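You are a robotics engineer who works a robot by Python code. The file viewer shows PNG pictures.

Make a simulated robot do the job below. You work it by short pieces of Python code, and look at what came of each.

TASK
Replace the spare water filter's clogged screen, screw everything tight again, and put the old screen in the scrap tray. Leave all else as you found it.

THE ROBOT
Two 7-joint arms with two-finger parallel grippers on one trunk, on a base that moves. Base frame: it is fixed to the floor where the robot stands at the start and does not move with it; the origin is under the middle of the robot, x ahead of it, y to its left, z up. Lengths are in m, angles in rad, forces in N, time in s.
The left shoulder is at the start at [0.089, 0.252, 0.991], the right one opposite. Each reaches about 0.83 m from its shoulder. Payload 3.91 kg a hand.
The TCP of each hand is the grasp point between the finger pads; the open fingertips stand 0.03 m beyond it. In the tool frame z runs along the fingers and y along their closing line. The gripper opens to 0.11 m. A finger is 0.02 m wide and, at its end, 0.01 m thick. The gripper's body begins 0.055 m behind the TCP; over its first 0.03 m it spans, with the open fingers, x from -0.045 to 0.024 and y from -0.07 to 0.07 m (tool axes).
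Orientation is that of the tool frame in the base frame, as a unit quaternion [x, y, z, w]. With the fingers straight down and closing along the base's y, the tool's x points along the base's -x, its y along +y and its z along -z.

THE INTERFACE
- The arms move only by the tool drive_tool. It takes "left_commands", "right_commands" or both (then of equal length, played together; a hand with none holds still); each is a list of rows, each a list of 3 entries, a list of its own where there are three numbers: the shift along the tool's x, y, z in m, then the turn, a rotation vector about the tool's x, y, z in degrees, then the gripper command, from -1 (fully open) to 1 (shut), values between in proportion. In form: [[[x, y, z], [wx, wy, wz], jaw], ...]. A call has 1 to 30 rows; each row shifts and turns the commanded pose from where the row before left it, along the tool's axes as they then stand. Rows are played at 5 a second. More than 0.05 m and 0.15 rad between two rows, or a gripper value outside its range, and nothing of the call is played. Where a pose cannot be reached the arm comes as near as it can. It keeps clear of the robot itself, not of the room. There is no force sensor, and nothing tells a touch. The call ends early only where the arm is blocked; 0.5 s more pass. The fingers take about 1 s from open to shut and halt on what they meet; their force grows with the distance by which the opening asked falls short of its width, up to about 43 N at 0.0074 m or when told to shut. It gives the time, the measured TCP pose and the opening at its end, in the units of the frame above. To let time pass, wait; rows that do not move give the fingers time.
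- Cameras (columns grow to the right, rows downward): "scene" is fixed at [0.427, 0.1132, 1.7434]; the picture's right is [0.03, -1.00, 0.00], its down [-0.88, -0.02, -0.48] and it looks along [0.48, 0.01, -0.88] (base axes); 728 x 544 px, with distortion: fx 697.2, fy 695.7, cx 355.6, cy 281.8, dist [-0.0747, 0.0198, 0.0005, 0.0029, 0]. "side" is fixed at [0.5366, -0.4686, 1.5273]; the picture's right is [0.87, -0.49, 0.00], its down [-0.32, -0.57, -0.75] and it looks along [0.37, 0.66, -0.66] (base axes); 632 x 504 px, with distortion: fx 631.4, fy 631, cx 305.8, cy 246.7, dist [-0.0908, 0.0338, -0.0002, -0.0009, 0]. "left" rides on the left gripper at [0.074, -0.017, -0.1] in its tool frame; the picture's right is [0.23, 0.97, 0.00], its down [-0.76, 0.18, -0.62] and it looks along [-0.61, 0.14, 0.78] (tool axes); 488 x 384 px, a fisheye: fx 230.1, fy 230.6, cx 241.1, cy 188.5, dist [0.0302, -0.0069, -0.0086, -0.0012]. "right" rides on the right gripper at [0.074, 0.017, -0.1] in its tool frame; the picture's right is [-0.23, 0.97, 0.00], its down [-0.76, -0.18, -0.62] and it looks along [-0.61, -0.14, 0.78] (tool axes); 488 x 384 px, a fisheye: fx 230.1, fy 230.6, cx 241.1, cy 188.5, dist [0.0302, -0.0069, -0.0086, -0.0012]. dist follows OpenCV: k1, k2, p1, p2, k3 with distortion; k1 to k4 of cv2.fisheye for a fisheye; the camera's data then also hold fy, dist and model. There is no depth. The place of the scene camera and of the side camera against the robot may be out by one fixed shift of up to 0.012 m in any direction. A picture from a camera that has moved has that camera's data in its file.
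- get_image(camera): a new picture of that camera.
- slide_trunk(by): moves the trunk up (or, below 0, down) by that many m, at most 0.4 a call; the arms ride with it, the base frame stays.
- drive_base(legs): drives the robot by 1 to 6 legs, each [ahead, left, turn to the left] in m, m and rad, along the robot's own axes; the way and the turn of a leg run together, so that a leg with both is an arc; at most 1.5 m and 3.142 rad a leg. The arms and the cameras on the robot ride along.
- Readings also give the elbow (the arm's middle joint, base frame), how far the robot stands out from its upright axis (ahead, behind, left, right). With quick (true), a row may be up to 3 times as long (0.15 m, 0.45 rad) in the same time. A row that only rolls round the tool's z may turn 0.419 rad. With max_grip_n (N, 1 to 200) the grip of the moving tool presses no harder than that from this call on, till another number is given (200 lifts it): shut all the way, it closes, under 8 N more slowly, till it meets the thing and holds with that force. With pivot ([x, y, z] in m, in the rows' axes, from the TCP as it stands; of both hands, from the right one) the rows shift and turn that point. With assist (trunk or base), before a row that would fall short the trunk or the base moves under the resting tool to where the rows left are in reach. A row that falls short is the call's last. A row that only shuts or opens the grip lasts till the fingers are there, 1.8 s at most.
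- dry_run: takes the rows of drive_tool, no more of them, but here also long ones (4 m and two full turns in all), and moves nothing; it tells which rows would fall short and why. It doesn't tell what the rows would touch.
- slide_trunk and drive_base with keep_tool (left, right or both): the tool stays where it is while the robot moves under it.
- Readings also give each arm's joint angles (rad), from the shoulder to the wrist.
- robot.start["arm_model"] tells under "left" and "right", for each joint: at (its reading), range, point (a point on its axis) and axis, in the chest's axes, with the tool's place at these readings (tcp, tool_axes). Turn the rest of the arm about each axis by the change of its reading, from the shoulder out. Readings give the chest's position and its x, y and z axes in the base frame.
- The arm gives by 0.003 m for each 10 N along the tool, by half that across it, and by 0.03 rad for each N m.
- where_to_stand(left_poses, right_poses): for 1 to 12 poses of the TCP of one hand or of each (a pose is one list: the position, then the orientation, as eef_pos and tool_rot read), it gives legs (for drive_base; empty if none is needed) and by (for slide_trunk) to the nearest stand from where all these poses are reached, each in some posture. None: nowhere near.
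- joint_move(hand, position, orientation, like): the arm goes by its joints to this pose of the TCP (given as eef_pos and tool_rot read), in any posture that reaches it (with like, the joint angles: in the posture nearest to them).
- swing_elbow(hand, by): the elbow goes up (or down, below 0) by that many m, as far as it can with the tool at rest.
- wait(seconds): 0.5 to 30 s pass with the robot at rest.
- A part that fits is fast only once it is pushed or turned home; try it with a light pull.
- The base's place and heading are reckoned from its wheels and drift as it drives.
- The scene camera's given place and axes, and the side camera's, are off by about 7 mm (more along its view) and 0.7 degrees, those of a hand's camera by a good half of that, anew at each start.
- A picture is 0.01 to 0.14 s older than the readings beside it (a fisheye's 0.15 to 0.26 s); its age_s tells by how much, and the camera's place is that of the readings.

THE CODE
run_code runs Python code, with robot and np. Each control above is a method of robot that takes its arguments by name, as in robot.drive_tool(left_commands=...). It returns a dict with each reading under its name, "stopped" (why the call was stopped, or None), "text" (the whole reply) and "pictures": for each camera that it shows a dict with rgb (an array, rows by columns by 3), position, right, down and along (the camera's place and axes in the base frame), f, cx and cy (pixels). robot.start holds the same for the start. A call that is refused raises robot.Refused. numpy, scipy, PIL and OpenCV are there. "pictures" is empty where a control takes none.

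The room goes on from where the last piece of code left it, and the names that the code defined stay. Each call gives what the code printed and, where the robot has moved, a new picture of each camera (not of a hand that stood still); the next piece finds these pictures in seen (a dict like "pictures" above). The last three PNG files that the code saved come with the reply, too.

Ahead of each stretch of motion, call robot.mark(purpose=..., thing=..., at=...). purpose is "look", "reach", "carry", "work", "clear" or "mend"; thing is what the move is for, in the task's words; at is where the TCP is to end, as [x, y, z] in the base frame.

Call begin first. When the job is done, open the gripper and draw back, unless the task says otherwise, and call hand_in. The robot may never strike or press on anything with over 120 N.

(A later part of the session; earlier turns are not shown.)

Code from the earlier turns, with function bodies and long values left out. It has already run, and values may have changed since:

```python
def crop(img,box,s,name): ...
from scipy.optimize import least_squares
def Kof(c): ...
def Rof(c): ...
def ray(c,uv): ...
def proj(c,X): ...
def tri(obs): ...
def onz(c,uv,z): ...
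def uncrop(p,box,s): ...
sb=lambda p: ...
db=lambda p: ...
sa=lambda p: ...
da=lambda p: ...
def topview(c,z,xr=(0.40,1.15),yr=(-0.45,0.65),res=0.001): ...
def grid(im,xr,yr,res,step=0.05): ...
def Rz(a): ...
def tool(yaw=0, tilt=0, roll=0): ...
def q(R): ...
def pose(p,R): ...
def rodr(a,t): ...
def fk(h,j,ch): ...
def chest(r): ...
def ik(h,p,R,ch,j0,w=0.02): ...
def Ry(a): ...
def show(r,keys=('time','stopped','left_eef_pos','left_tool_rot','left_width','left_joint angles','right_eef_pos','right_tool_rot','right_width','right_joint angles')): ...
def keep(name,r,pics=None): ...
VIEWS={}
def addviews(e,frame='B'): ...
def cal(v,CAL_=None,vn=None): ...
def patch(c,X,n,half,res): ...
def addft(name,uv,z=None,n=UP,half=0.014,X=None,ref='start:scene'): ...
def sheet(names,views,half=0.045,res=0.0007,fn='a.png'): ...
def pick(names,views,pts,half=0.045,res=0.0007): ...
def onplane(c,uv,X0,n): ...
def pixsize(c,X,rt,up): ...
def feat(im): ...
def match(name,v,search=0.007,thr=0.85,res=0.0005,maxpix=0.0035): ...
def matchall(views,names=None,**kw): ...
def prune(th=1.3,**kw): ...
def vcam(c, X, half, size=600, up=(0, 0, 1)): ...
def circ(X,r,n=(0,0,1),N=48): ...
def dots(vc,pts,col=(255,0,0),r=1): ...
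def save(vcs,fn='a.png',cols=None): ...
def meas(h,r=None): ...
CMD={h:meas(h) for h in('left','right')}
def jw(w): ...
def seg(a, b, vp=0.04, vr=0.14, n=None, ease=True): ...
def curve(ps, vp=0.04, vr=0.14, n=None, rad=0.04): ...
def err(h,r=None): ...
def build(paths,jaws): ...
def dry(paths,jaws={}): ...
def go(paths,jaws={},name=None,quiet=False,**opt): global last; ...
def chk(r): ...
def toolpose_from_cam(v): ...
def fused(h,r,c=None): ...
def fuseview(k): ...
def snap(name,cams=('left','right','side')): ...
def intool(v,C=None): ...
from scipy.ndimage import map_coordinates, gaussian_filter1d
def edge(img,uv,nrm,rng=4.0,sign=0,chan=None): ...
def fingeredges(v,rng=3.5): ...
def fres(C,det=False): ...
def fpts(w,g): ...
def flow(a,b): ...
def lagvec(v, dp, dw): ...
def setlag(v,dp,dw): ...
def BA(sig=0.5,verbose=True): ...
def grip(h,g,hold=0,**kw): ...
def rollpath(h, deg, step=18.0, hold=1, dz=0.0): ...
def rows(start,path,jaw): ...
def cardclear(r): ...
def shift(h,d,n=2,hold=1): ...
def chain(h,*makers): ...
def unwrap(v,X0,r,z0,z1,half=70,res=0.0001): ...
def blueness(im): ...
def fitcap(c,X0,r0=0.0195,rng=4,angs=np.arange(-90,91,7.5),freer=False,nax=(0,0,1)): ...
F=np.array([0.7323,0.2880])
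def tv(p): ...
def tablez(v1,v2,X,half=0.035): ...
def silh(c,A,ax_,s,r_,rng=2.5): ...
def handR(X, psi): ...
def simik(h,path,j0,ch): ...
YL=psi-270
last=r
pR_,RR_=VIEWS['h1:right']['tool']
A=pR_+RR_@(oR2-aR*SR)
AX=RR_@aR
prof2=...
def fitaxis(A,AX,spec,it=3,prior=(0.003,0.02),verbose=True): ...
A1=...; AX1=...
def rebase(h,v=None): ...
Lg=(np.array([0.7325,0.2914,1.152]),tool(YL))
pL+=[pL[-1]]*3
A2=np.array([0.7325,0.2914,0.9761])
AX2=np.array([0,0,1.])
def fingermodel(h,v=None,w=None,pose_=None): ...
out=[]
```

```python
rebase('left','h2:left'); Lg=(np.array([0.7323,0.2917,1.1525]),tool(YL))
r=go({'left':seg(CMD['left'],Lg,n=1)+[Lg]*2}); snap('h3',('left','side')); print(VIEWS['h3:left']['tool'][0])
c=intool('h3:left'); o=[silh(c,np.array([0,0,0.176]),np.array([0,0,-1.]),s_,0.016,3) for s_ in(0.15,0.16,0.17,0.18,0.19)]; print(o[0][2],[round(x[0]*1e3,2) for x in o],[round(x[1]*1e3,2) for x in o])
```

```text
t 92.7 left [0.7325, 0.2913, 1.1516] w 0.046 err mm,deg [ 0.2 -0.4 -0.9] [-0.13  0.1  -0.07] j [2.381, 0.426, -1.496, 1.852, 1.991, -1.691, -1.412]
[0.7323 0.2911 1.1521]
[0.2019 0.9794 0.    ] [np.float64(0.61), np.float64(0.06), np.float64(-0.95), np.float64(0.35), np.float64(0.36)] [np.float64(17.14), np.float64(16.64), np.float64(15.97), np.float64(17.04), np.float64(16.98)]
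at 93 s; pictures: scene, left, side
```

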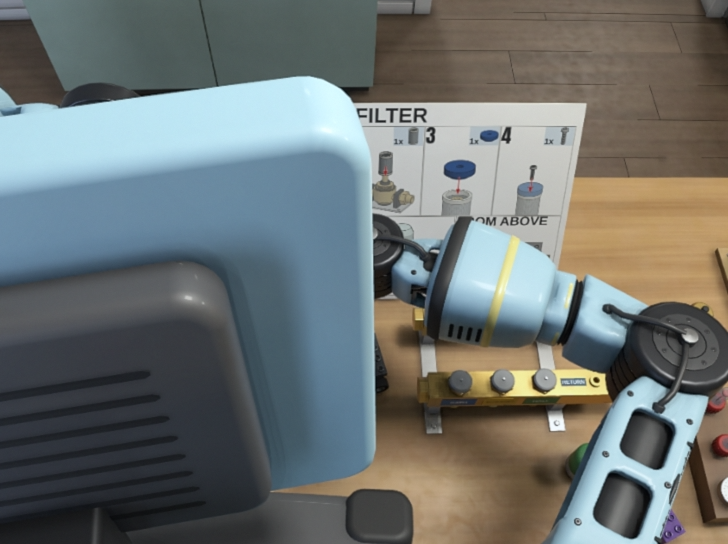

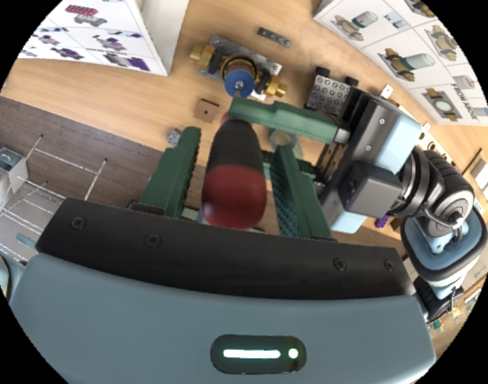

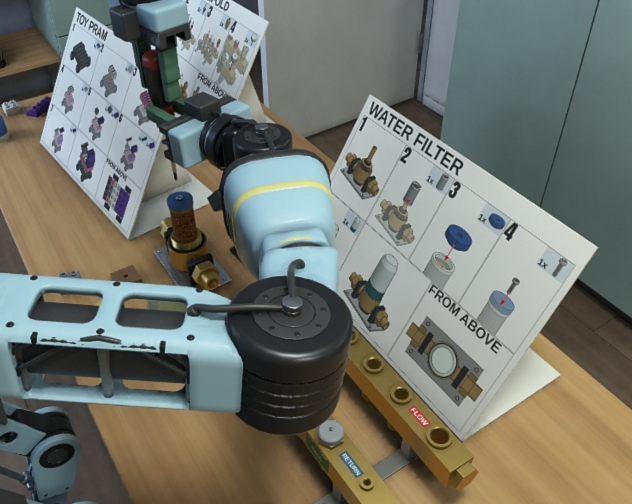

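```python
r=grip('left',1.0); snap('h4'); print(VIEWS['h4:left']['tool'][0],VIEWS['h4:right']['tool'][0],r['right_width'])
SC=np.array([*F,0.9477]); RW=tool(115,60); W=(SC-RW[:,2]*0.088,RW); print(W[0],ik('right',*W,chest(last),last['right_joint angles'],w=0.01))
if 0.027<r['left_width']<0.036:
    HOLD=dict(L=VIEWS['h4:left']['tool'],R=VIEWS['h4:right']['tool'],jR=r['right_joint angles'],jL=r['left_joint angles'])
    robot.mark(purpose='clear',thing='screwdriver',at=W[0].tolist())
    r=grip('right',jw(0.056))
    p,R=CMD['right']; pR=curve([(p,R),(p-R[:,2]*0.065,R),W],rad=0.03); pR+=[pR[-1]]*2
    r=go({'right':pR}); snap('h5')
```

```text
t 93.7 left [0.7326, 0.2915, 1.1514] w 0.0287 err mm,deg [ 0.3 -0.2 -1.1] [0.1  0.13 0.06] j [2.381, 0.426, -1.497, 1.85, 1.991, -1.695, -1.41]
[0.7326 0.2915 1.1519] [0.7391 0.2706 1.0991] 0.026
[0.7645 0.2189 0.9917] (array([ 2.0456,  0.5712, -1.9032,  1.6986, -0.4215,  0.8419,  1.6251]), np.float64(1.0713358762262992e-06), np.float64(6.790034957682435e-06))
t 94.5 right [0.7382, 0.2707, 1.0987] w 0.0561 err mm,deg [ 0.13 -0.04  0.35] [ 0.19  0.02 -0.05] j [1.857, 0.627, -1.595, 1.89, -0.14, 0.567, 1.548]
t 96.3 right [0.7663, 0.2169, 0.9922] w 0.0561 err mm,deg [ 1.79 -2.03  0.5 ] [-0.21  0.13  0.2 ] j [2.025, 0.572, -1.873, 1.688, -0.452, 0.862, 1.649]
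at 96 s; pictures: scene, right, left, side
```

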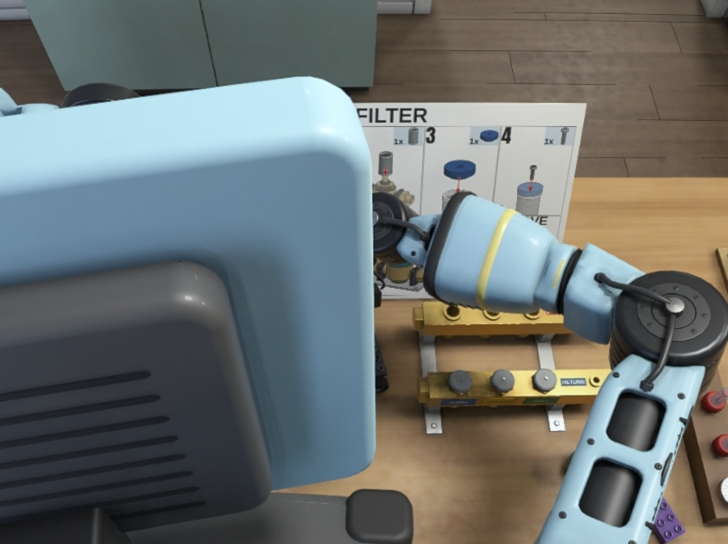

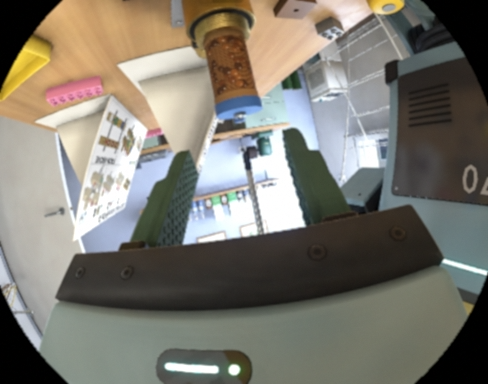

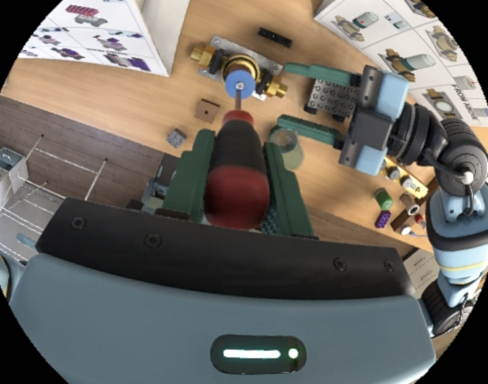

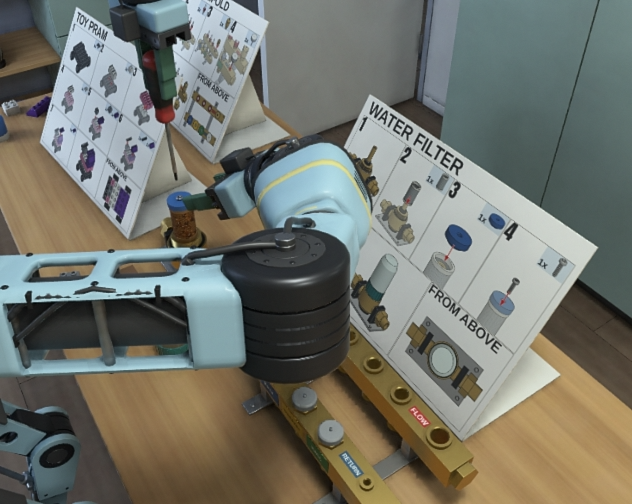

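```python
def tipview(name,X,half=(0.03,0.03,0.03),size=500,marks=(),fn='a.png',cams=('right','side','left')):
    out=[]
    for k,hf in zip(cams,half):
        vc=vcam(cal(name+':'+k),X,hf,size)
        for m,col in marks: dots(vc,m,col,1)
        out.append(vc)
    save(out,fn); return out
pl,Rl=VIEWS['h5:left']['tool']; print(pl)
VC=tipview('h5',np.array([*F,0.965]),(0.035,0.035,0.022),marks=[([pl+Rl@[0,0,z] for z in np.arange(0.13,0.177,0.005)],(0,255,0)),(circ([*F,0.9445],0.02),(255,255,0)),([SC],(255,0,255))])
out=[vcam(cal('h5:right'),[0.7325,0.2915,0.985],0.016,750),vcam(cal('h5:right'),SC,0.024,750)]; save(out,'b.png')
```

```text
[0.7323 0.291  1.1517]
at 96 s; pictures: a.png, b.png
```

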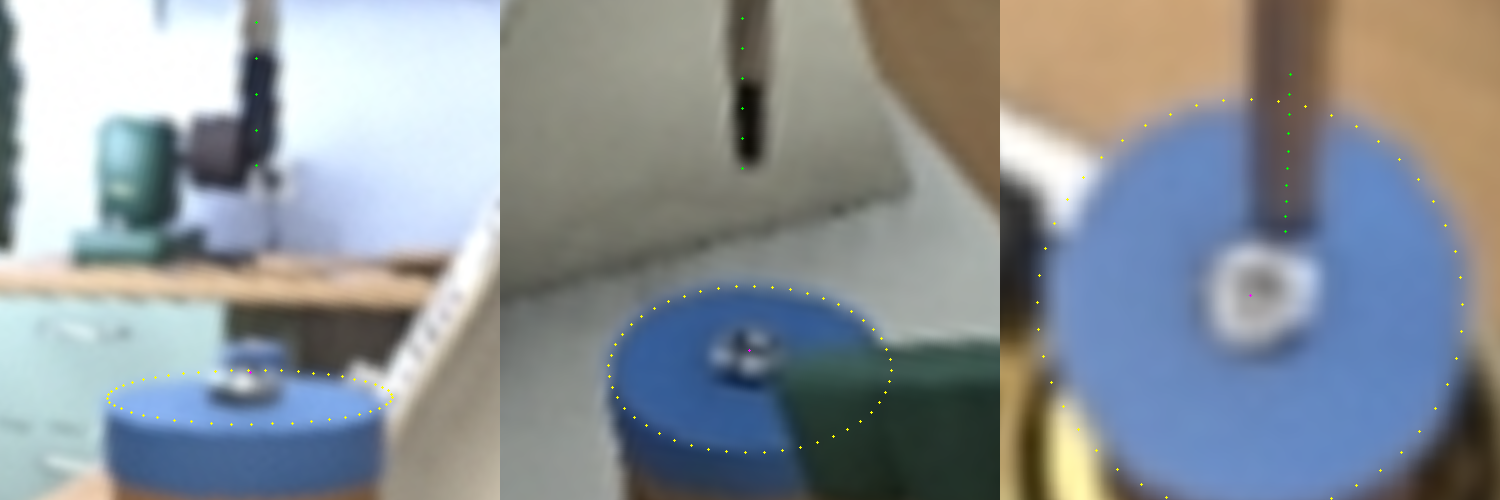

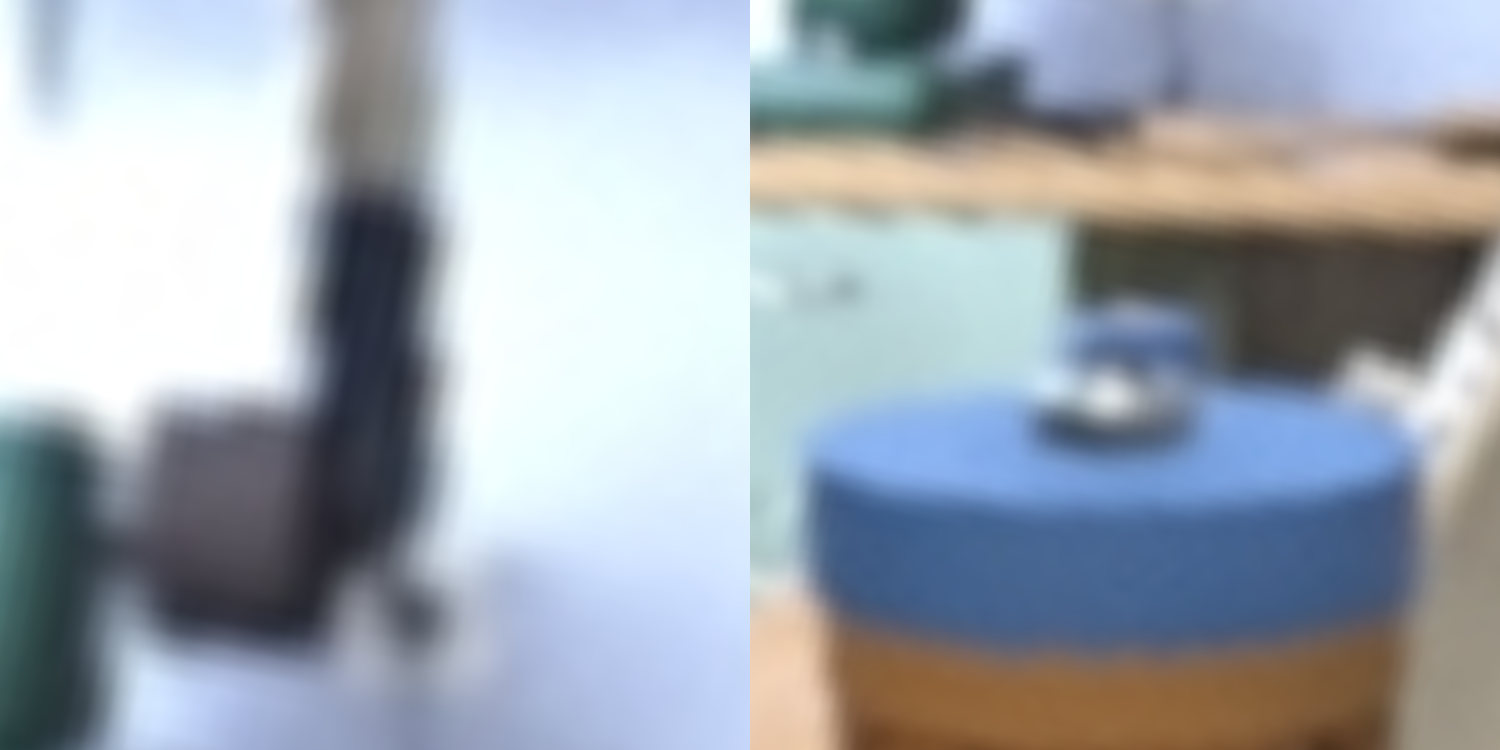

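```python
TIP=np.array([0.0009,0.0,0.175])
def overscrew(yaw,ztip,xy=None):
    R=tool(yaw); return (np.array([*(F if xy is None else xy),ztip])-R@TIP,R)
rebase('left','h5:left')
T1=overscrew(-250,0.953); pL=seg(CMD['left'],T1); pL+=[pL[-1]]*3
robot.mark(purpose='reach',thing='screw',at=T1[0].tolist())
r=go({'left':pL}); snap('s1'); print([l for l in r['text'].split('\n') if 'allow' in l])
def tipmarks(name):
    pl,Rl=VIEWS[name+':left']['tool']; print('tip by readings',pl+Rl@TIP)
    return [([pl+Rl@(TIP*z/TIP[2]) for z in np.arange(TIP[2]-0.045,TIP[2]+0.001,0.005)],(0,255,0)),(circ([*F,0.9445],0.02),(255,255,0)),([SC],(255,0,255))]
VC=tipview('s1',np.array([*F,0.955]),(0.025,0.025,0.022),marks=tipmarks('s1'))
```

```text
t 99.8 left [0.733, 0.2881, 1.1283] w 0.0287 err mm,deg [ 1.01 -0.75  0.3 ] [0.16 0.03 0.04] j [2.183, 0.407, -1.363, 1.883, 1.85, -1.785, -2.829]
["left joints allow a turn about the tool's z of: [0.175, -6.283]"]
tip by readings [0.7335 0.2876 0.9528]
at 100 s; pictures: scene, left, side, a.png
```

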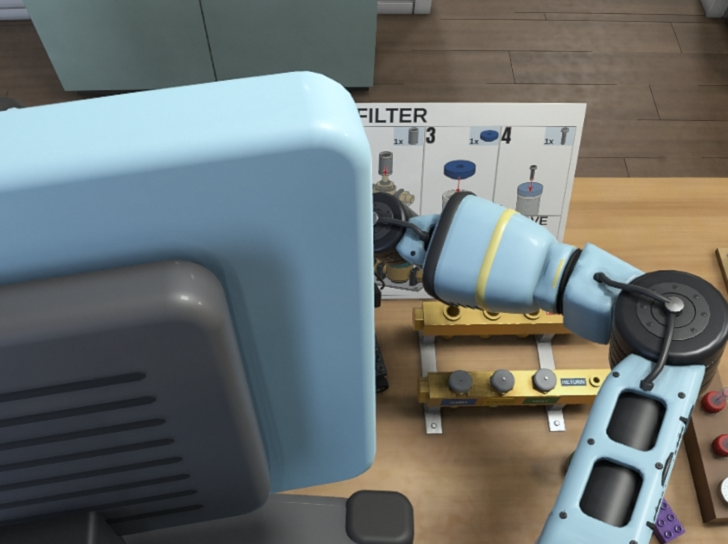

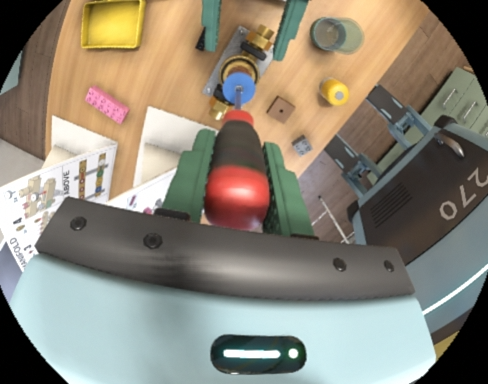

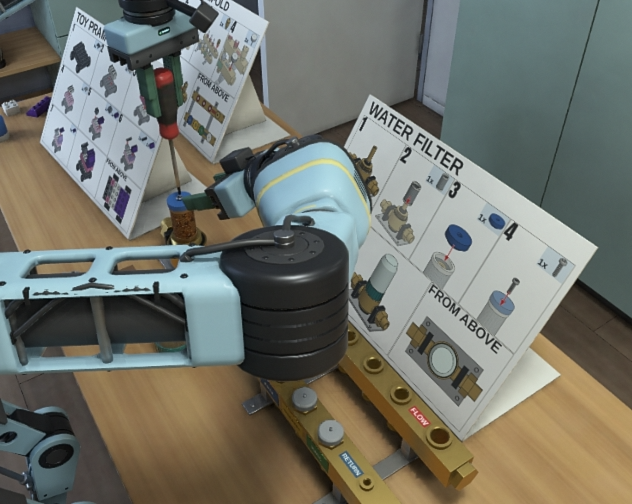

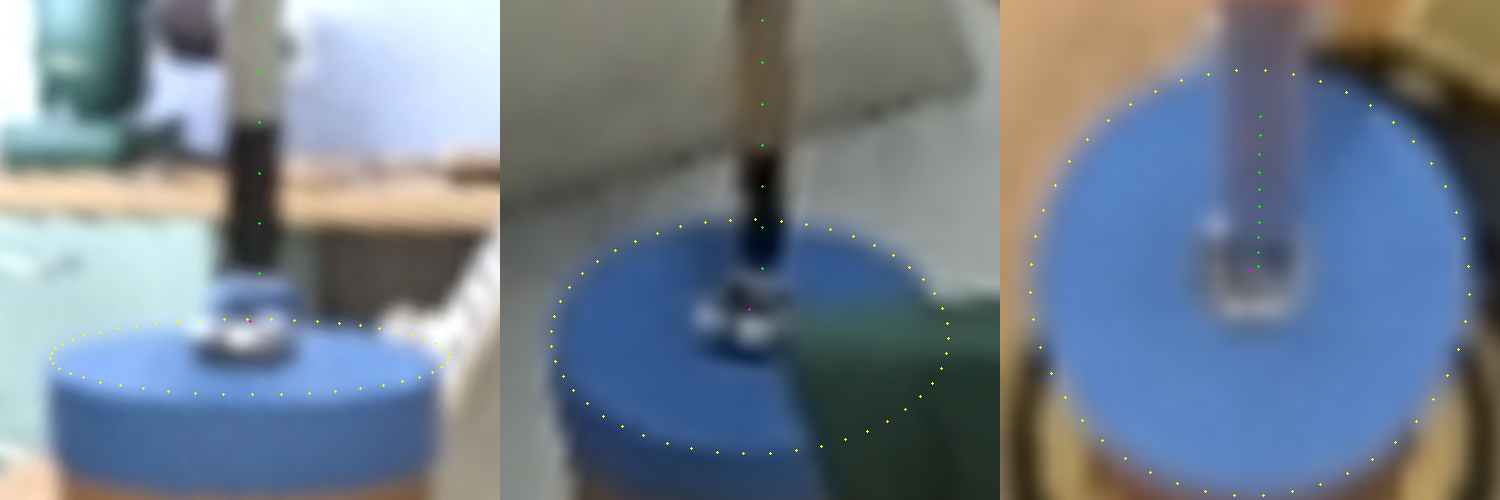

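```python
def tipnow(r=None,h='left'):
    p,R=fused(h,r or last); return p+R@TIP
p,R=CMD['left']; a=(p+[-0.0013,0.0005,-0.003],R); b=(a[0]+[0,0,-0.008],R)
robot.mark(purpose='work',thing='screw',at=b[0].tolist())
r=go({'left':[a]+seg(a,b,n=3)+[b]*2}); snap('s2'); print(tipnow())
VC=tipview('s2',np.array([*F,0.955]),(0.025,0.025,0.022),marks=tipmarks('s2'))
```

```text
t 101.1 left [0.7318, 0.2881, 1.1212] w 0.0287 err mm,deg [ 1.11 -1.25  4.2 ] [ 0.19 -0.13  0.2 ] j [2.171, 0.412, -1.367, 1.899, 1.836, -1.778, -2.822]
[0.7325 0.2878 0.9459]
tip by readings [0.7325 0.2879 0.946 ]
at 101 s; pictures: scene, left, side, a.png
```

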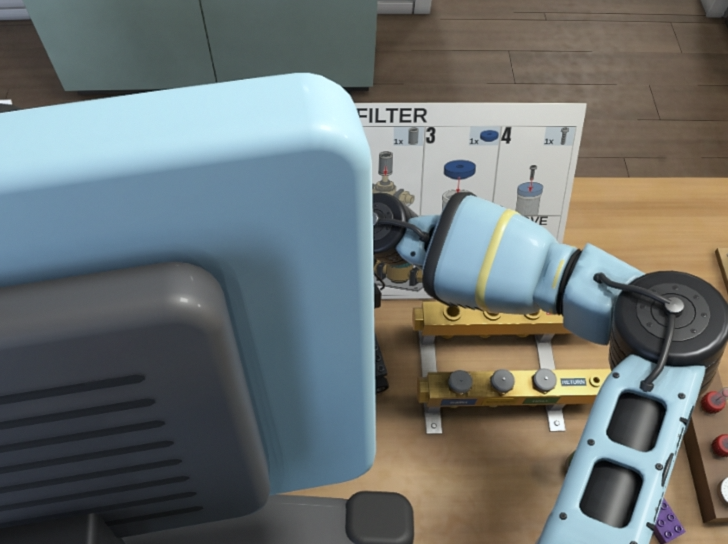

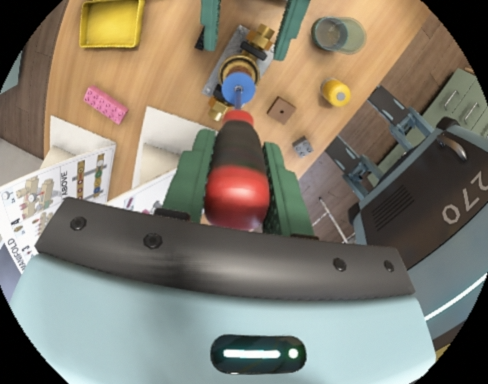

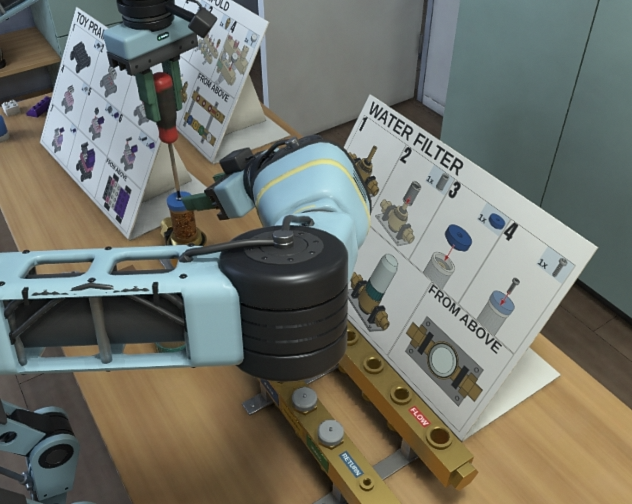

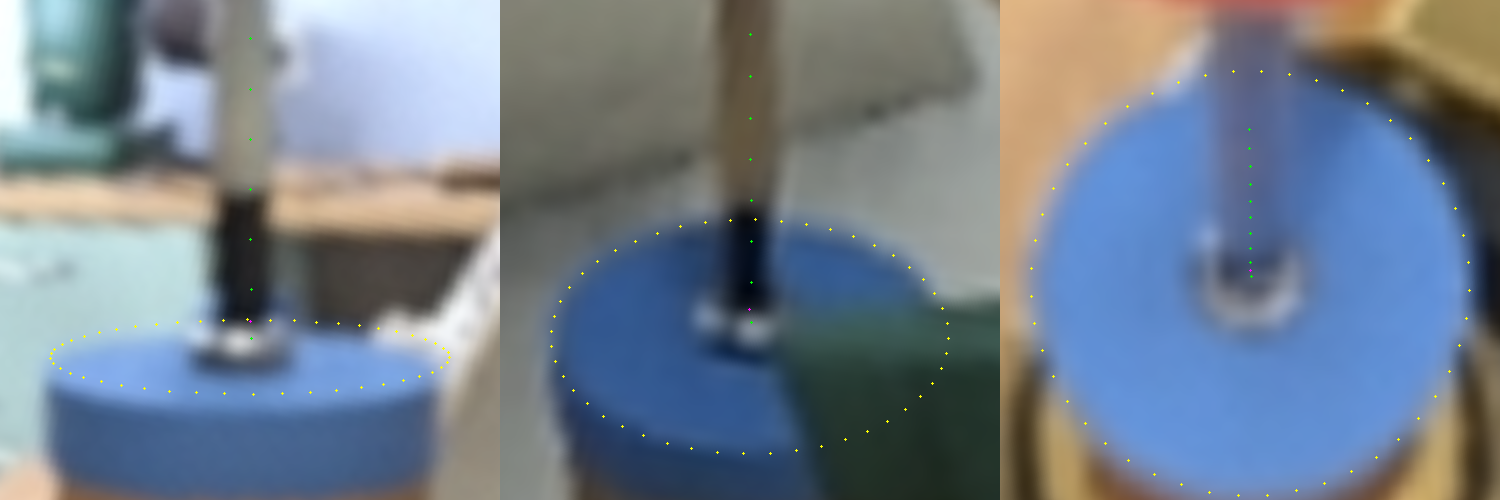

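```python
def heights(name,zb=None,n=3):
    res=[]
    for i in range(n):
        v=name+':right'; c=cal(v)
        if i: c=dict(c,rgb=robot.get_image(camera='right')['pictures']['right']['rgb']) if name==LASTN[0] else c
        d=np.r_[c['position'][:2]-F,0]; d/=np.linalg.norm(d); e=np.cross([0,0,1.],d); g=c['rgb'].astype(float).mean(2)
        def zedge(X,ch,sign,rng):
            uv=proj(c,X)[0]; t=proj(c,X+[0,0,1e-3])[0]-uv; k=np.linalg.norm(t); E,m=edge(c['rgb'],uv,t/k,rng,sign=sign,chan=ch); return X[2]+1e-3*((E-uv)@t)/k**2
        zc=np.mean([zedge(np.array([*F,0.9355])+0.02*(d*np.cos(a)+e*np.sin(a)),blueness(c['rgb']),1,4) for a in np.radians([-30,-20,-10,0,10,20,30])])
        z0=(VIEWS[name+':left']['tool'][0][2]-0.175+0.0135) if zb is None else zb
        zz=np.mean([zedge(np.array([*F,z0])+e*(s_-0.0007)+d*0.002,g,1,5) for s_ in(-0.0006,0,0.0006)])
        res.append(zz-zc)
    return round(float(np.mean(res))*1e3,2)
LASTN=['s2']; print('bit over cap',heights('s2'),heights('s1',n=1))
sturn=0
for k,(deg,stp) in enumerate(((40,8),(70,12))):
    r=go({'left':rollpath('left',deg,stp,hold=2)}); sturn+=deg; nm='s3_%d'%k; snap(nm); LASTN[0]=nm; print(sturn,tipnow(),'bit over cap',heights(nm))
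save([vcam(cal(n_+':right'),[*F,0.95],0.014,500) for n_ in('s2','s3_0','s3_1')])
```

```text
bit over cap 26.87 33.3
t 103.0 left [0.7314, 0.2879, 1.1212] w 0.0287 err mm,deg [ 0.71 -1.45  4.2 ] [ 0.22 -0.06 -0.13] j [2.236, 0.419, -1.422, 1.899, 1.874, -1.731, -2.142]
40 [0.7326 0.2876 0.9459] bit over cap 26.75
t 105.1 left [0.731, 0.2886, 1.1197] w 0.0287 err mm,deg [ 0.31 -0.75  2.7 ] [ 0.    0.   -0.12] j [2.346, 0.429, -1.546, 1.901, 1.941, -1.627, -0.956]
110 [0.7321 0.2888 0.9447] bit over cap 25.83
at 105 s; pictures: scene, left, side, a.png
```

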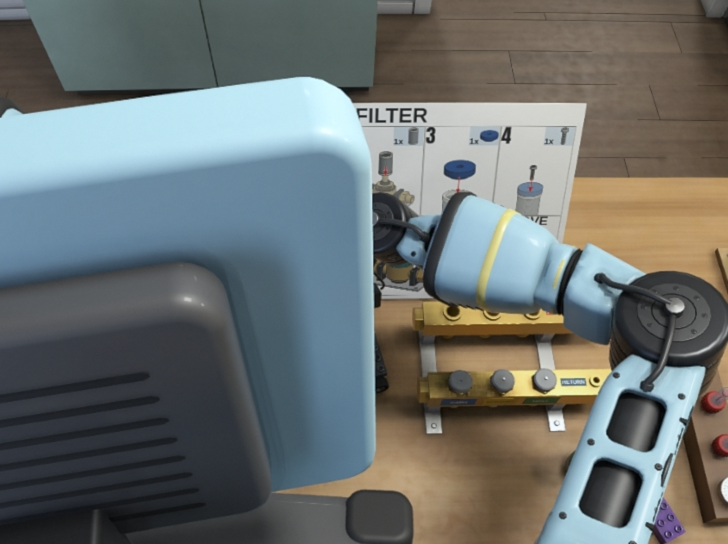

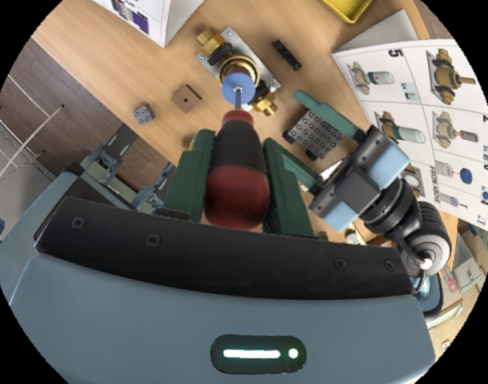

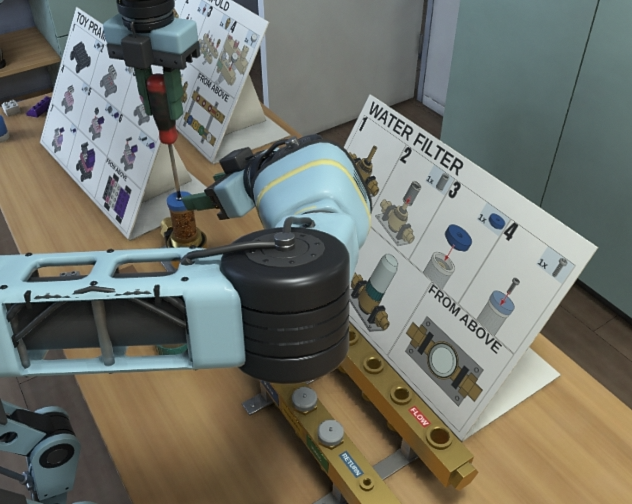

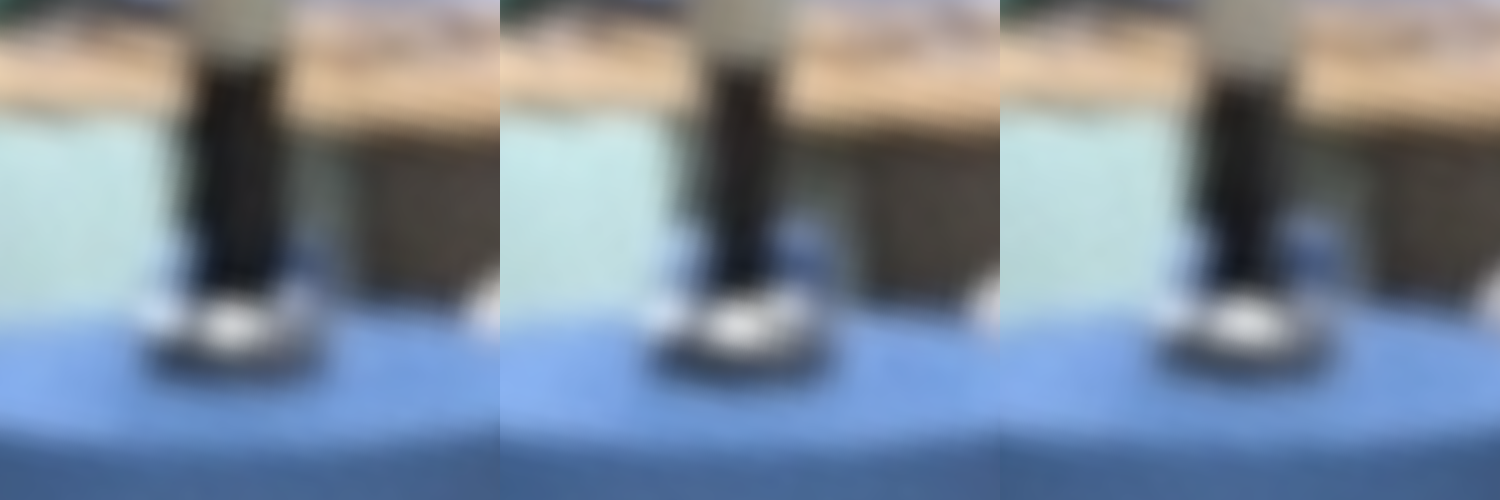

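```python
r=go({'left':rollpath('left',220,20,hold=2)}); snap('s4'); LASTN[0]='s4'; print(tipnow(),'bit over cap',heights('s4')); print([l for l in r['text'].split('\n') if 'allow' in l],r['left_elbow'])
save([vcam(cal(n_+':right'),[*F,0.95],0.014,500) for n_ in('s2','s3_1','s4')])
```

```text
t 108.5 left [0.7317, 0.2882, 1.1205] w 0.0287 err mm,deg [ 1.01 -1.15  3.5 ] [ 0.06 -0.25  0.18] j [2.728, 0.356, -1.991, 1.902, 2.211, -1.281, 2.7]
[0.7326 0.287  0.9456] bit over cap 26.48
["left joints allow a turn about the tool's z of: [5.934, -0.524]"] [0.628, 0.5676, 1.3828]
at 108 s; pictures: scene, left, side, a.png
```

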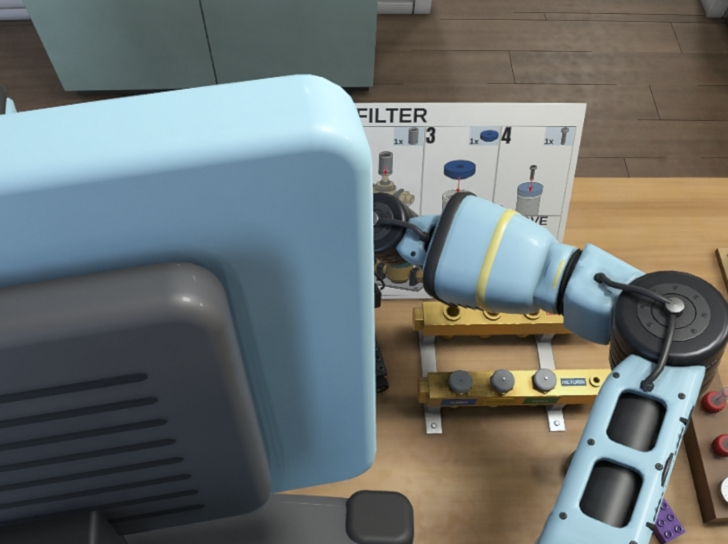

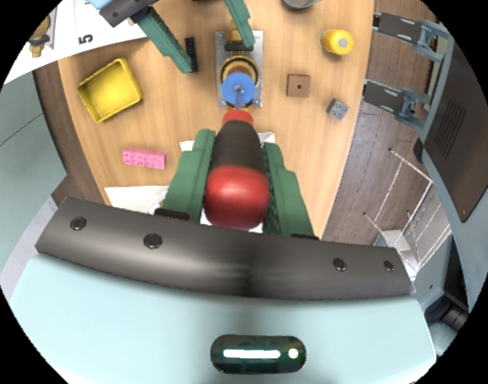

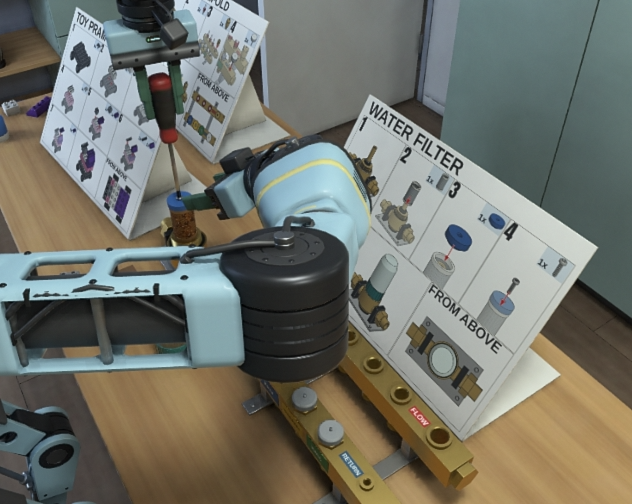

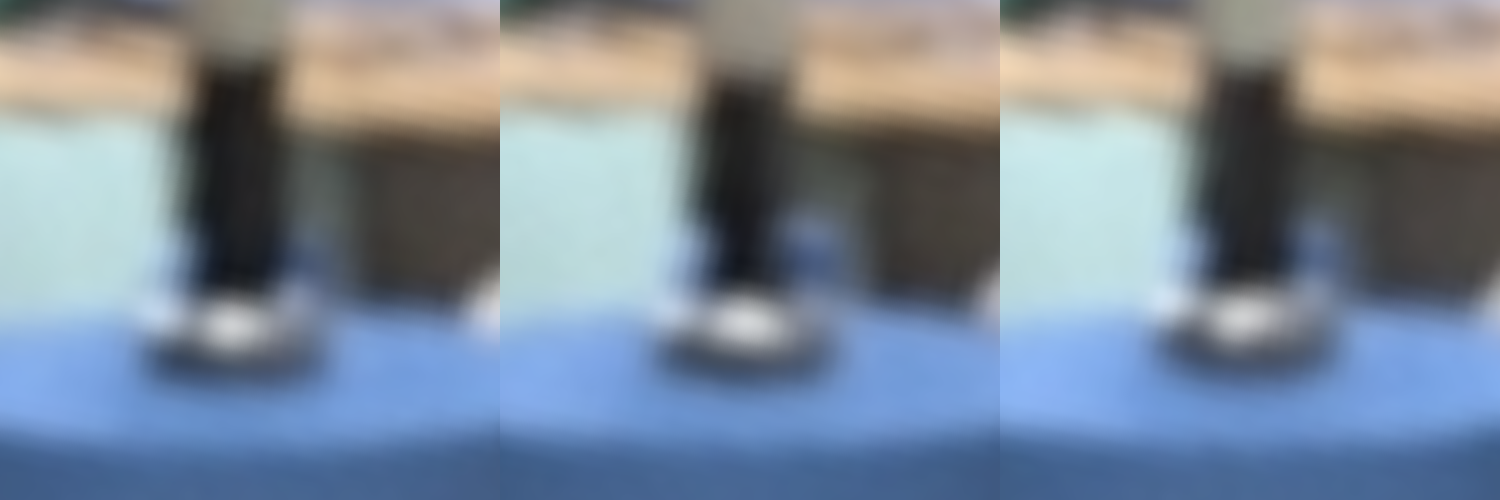

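```python
YAW=80.; SLOG=[]
def headz(name):
    # height of the head's lower front edge over the cap's lower front edge, mm
    c=cal(name+':right'); return vcam(c,[*F,0.951],0.014,360)
def windback(deg,name,zfree):
    global YAW
    p,R=CMD['left']; up=(np.array([p[0],p[1],zfree+TIP[2]]),R)
    path=chain('left',lambda:seg((p,R),up,n=2),lambda:[up],lambda:rollpath('left',deg,22,hold=1))
    r=go({'left':path},quiet=True); YAW+=deg; snap(name); print('hover yaw',YAW,'tip',tipnow().round(4),'j',r['left_joint angles'])
def seatturn(deg,name,zseat,press=0.0035,step=20,hold=2):
    global YAW
    t=tipnow(); p,R=CMD['left']; d=np.r_[F-t[:2],0]; 
    a=(p+d+[0,0,-0.001],R); b=(np.array([a[0][0],a[0][1],p[2]+zseat-press-t[2]]),R)
    path=chain('left',lambda:[a]+seg(a,b,n=2)+[b],lambda:rollpath('left',deg,step,hold=hold))
    r=go({'left':path},quiet=True); YAW+=deg; snap(name); LASTN[0]=name; hh=heights(name); SLOG.append((name,hh))
    print('end yaw',YAW,'tip',tipnow().round(4),'err',*[e.round(2) for e in err('left')],'bit over cap',hh,'j',r['left_joint angles']); return hh
robot.mark(purpose='work',thing='screw',at=CMD['left'][0].tolist())
zs=0.9453
windback(-282,'u1a',zs+0.006)
save([headz('s4'),headz('u1a')],'b.png'); VC=tipview('u1a',np.array([*F,0.955]),(0.025,0.025,0.022),marks=tipmarks('u1a'))
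```

```text
hover yaw -202.0 tip [0.7342 0.2889 0.95  ] j [2.241, 0.419, -1.414, 1.894, 1.88, -1.74, -2.002]
tip by readings [0.734  0.2891 0.9502]
at 113 s; pictures: scene, left, side, b.png, a.png
```

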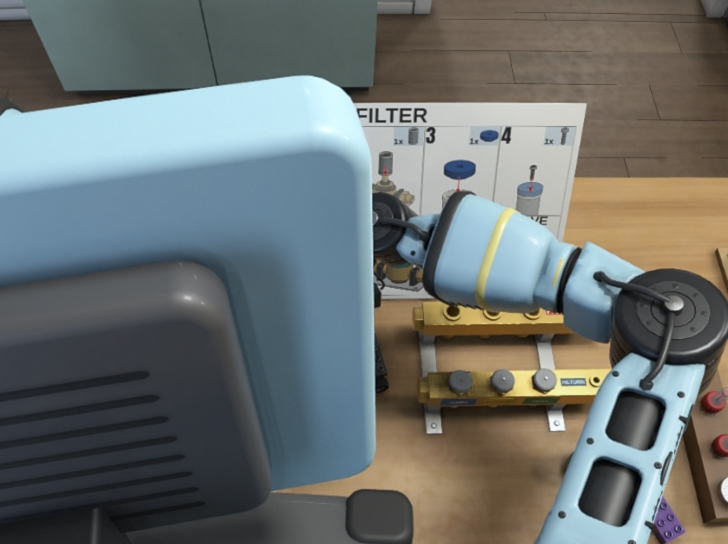

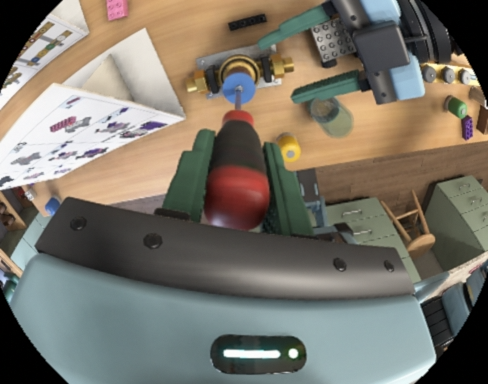

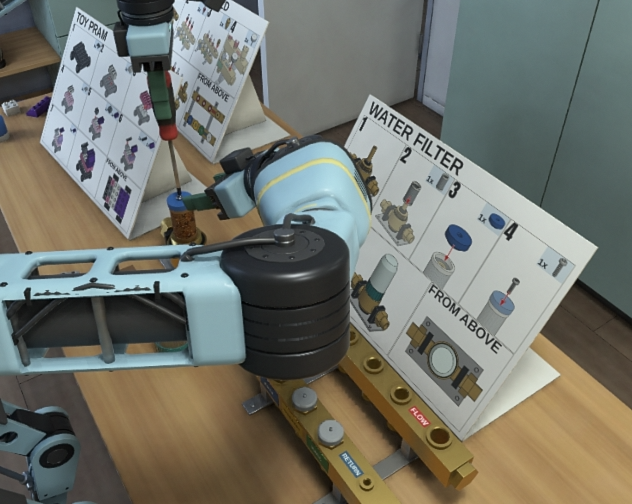

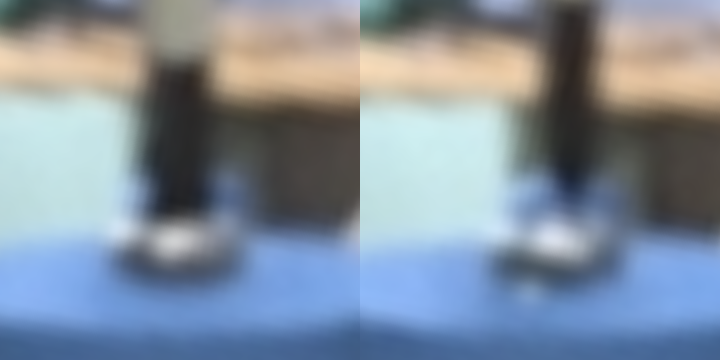

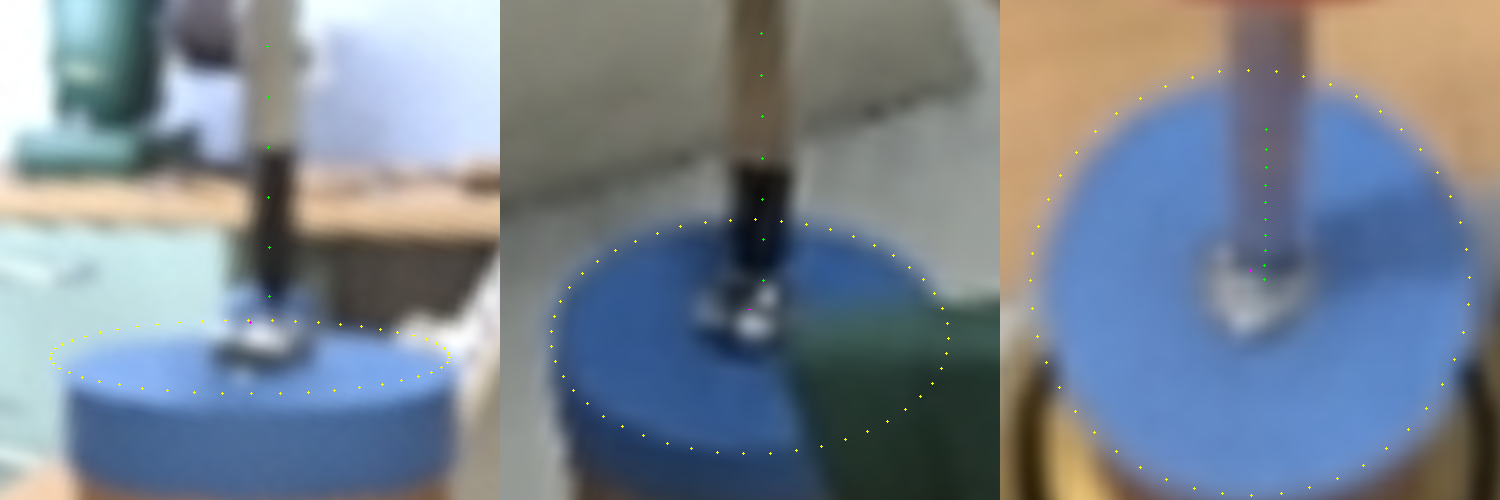

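```python
zs=0.9453
hh=seatturn(282,'u1b',zs); ims=[headz('s4'),headz('u1b')]
if hh>26.48+0.35 and hh<26.48+1.3:
    zs+=0.0006; windback(-282,'u2a',zs+0.006); hh=seatturn(282,'u2b',zs); ims+=[headz('u2a'),headz('u2b')]
save(ims)
```

```text
end yaw 80.0 tip [0.7325 0.2874 0.9456] err [ 1.87 -1.89  2.63] [ 0.43 -0.69 -0.23] bit over cap 27.3 j [2.709, 0.361, -1.955, 1.906, 2.185, -1.311, 2.723]
hover yaw -202.0 tip [0.7316 0.2873 0.9504] j [2.22, 0.414, -1.388, 1.895, 1.873, -1.759, -1.991]
end yaw 80.0 tip [0.7315 0.2879 0.9466] err [ 0.25 -0.43  3.22] [ 0.03 -0.57  0.02] bit over cap 26.67 j [2.719, 0.365, -1.969, 1.908, 2.197, -1.297, 2.714]
at 127 s; pictures: scene, left, side, a.png
```

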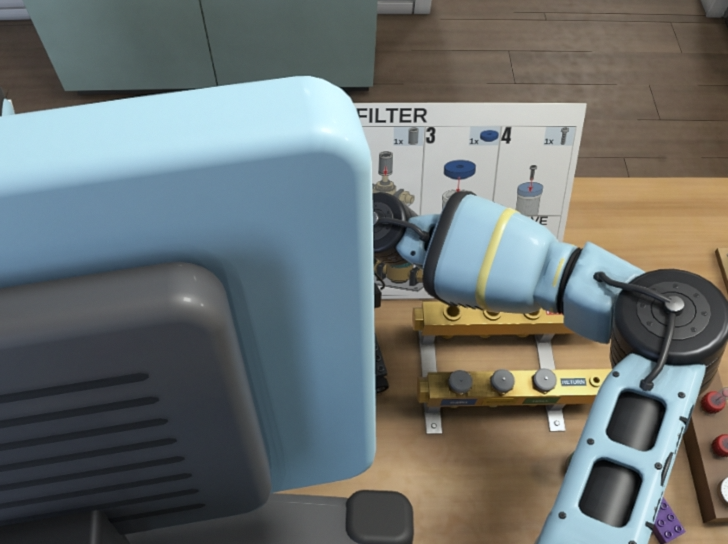

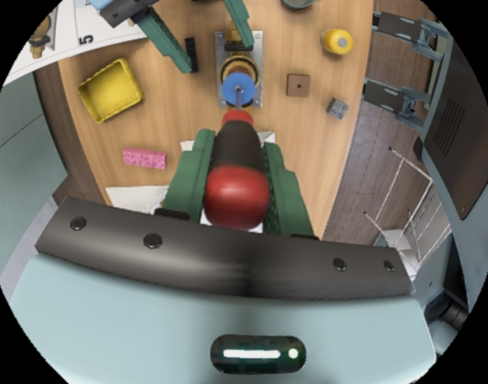

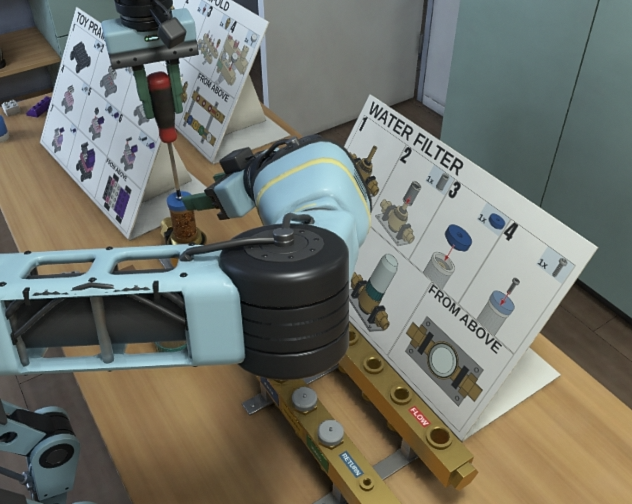

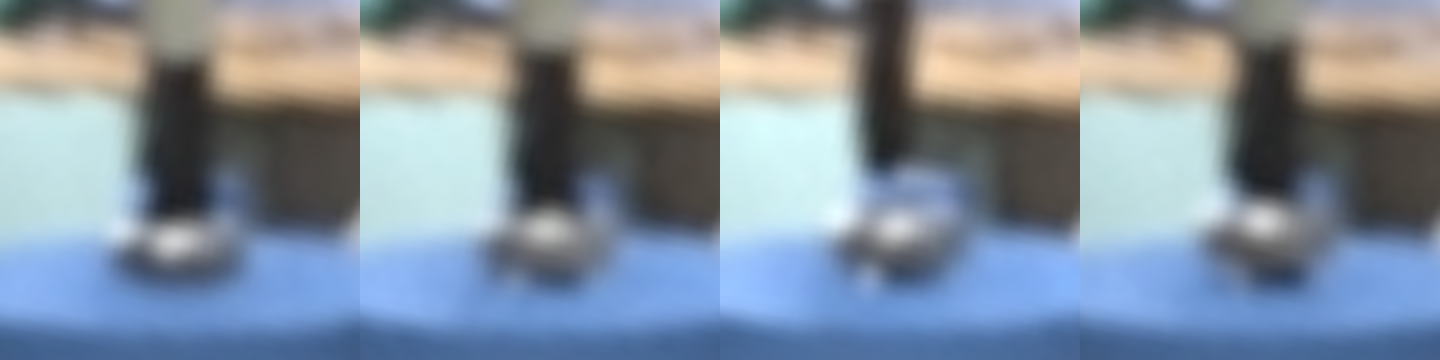

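```python
def heights(name,**kw):
    vc=vcam(cal(name+':right'),[*F,0.953],0.03,600); im=vc['rgb'].astype(float); g=im.mean(2); bl=blueness(vc['rgb'])
    def zrow(y,dist):
        o,d=ray(vc,(299.5,y)); hd=np.linalg.norm(vc['position'][:2]-F)-dist; return o[2]+d[2]*hd/np.hypot(d[0],d[1])
    def sub(m):
        i=m.argmax(); lo=hi=i
        while lo>0 and m[lo-1]>0.5*m[i]: lo-=1
        while hi<len(m)-1 and m[hi+1]>0.5*m[i]: hi+=1
        w=m[lo:hi+1]-0.5*m[i]; return np.arange(lo,hi+1)@w/w.sum()
    yc=440+sub(-gaussian_filter1d(bl[:,260:340].mean(1),4,order=1)[440:570])
    zt=VIEWS[name+':left']['tool'][0][2]-TIP[2]; y0=int(proj(vc,[*F,zt+0.0135])[0][1])
    row=gaussian_filter1d(g[y0+30:y0+70].mean(0),10); x0=265+row[265:335].argmin()
    pr=-gaussian_filter1d(g[:,x0-8:x0+9].mean(1),4,order=1); a=max(0,y0-25); yb=a+sub(pr[a:y0+25])
    return round(float(zrow(yb,0.002)-zrow(yc,0.02))*1e3,2)
print([(n_,heights(n_)) for n_ in('s2','s3_0','s3_1','s4','u1b','u2b')])
```

```text
[('s2', 26.77), ('s3_0', 26.67), ('s3_1', 25.72), ('s4', 26.36), ('u1b', 27.06), ('u2b', 27.72)]
at 127 s; pictures: none, as the robot has not moved
```

```python
H0=25.62; hprev=27.72; k=2
def zseat(h): return 0.9445+(h-H0)*1e-3
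ims=[]
for i in range(3):
    k+=1; windback(-282,'u%da'%k,zseat(hprev)+0.0065); hh=seatturn(282,'u%db'%k,zseat(hprev)); ims+=[headz('u%da'%k),headz('u%db'%k)]
    d=hh-hprev; hprev=hh
    if not 0.4<d<1.0: break
save(ims,cols=2 if len(ims)<6 else 3)
```

```text
hover yaw -202.0 tip [0.7314 0.2879 0.9522] j [2.25, 0.419, -1.401, 1.892, 1.892, -1.749, -2.0]
end yaw 80.0 tip [0.732  0.2872 0.9482] err [-0.3  -1.34  4.6 ] [-0.04 -0.48 -0.23] bit over cap 28.59 j [2.73, 0.361, -1.977, 1.899, 2.211, -1.297, 2.697]
hover yaw -202.0 tip [0.733  0.2889 0.9526] j [2.255, 0.417, -1.407, 1.887, 1.895, -1.749, -2.005]
end yaw 80.0 tip [0.7326 0.2868 0.9475] err [ 1.88 -1.51  1.63] [ 0.21 -0.42 -0.23] bit over cap 29.06 j [2.752, 0.349, -2.0, 1.897, 2.232, -1.281, 2.684]
hover yaw -202.0 tip [0.7322 0.2884 0.954 ] j [2.211, 0.407, -1.365, 1.887, 1.871, -1.785, -1.993]
end yaw 80.0 tip [0.7316 0.2872 0.9495] err [ 0.94 -0.05  4.34] [ 0.22 -0.26 -0.39] bit over cap 30.04 j [2.742, 0.351, -1.995, 1.894, 2.229, -1.286, 2.681]
at 155 s; pictures: scene, side, a.png
```

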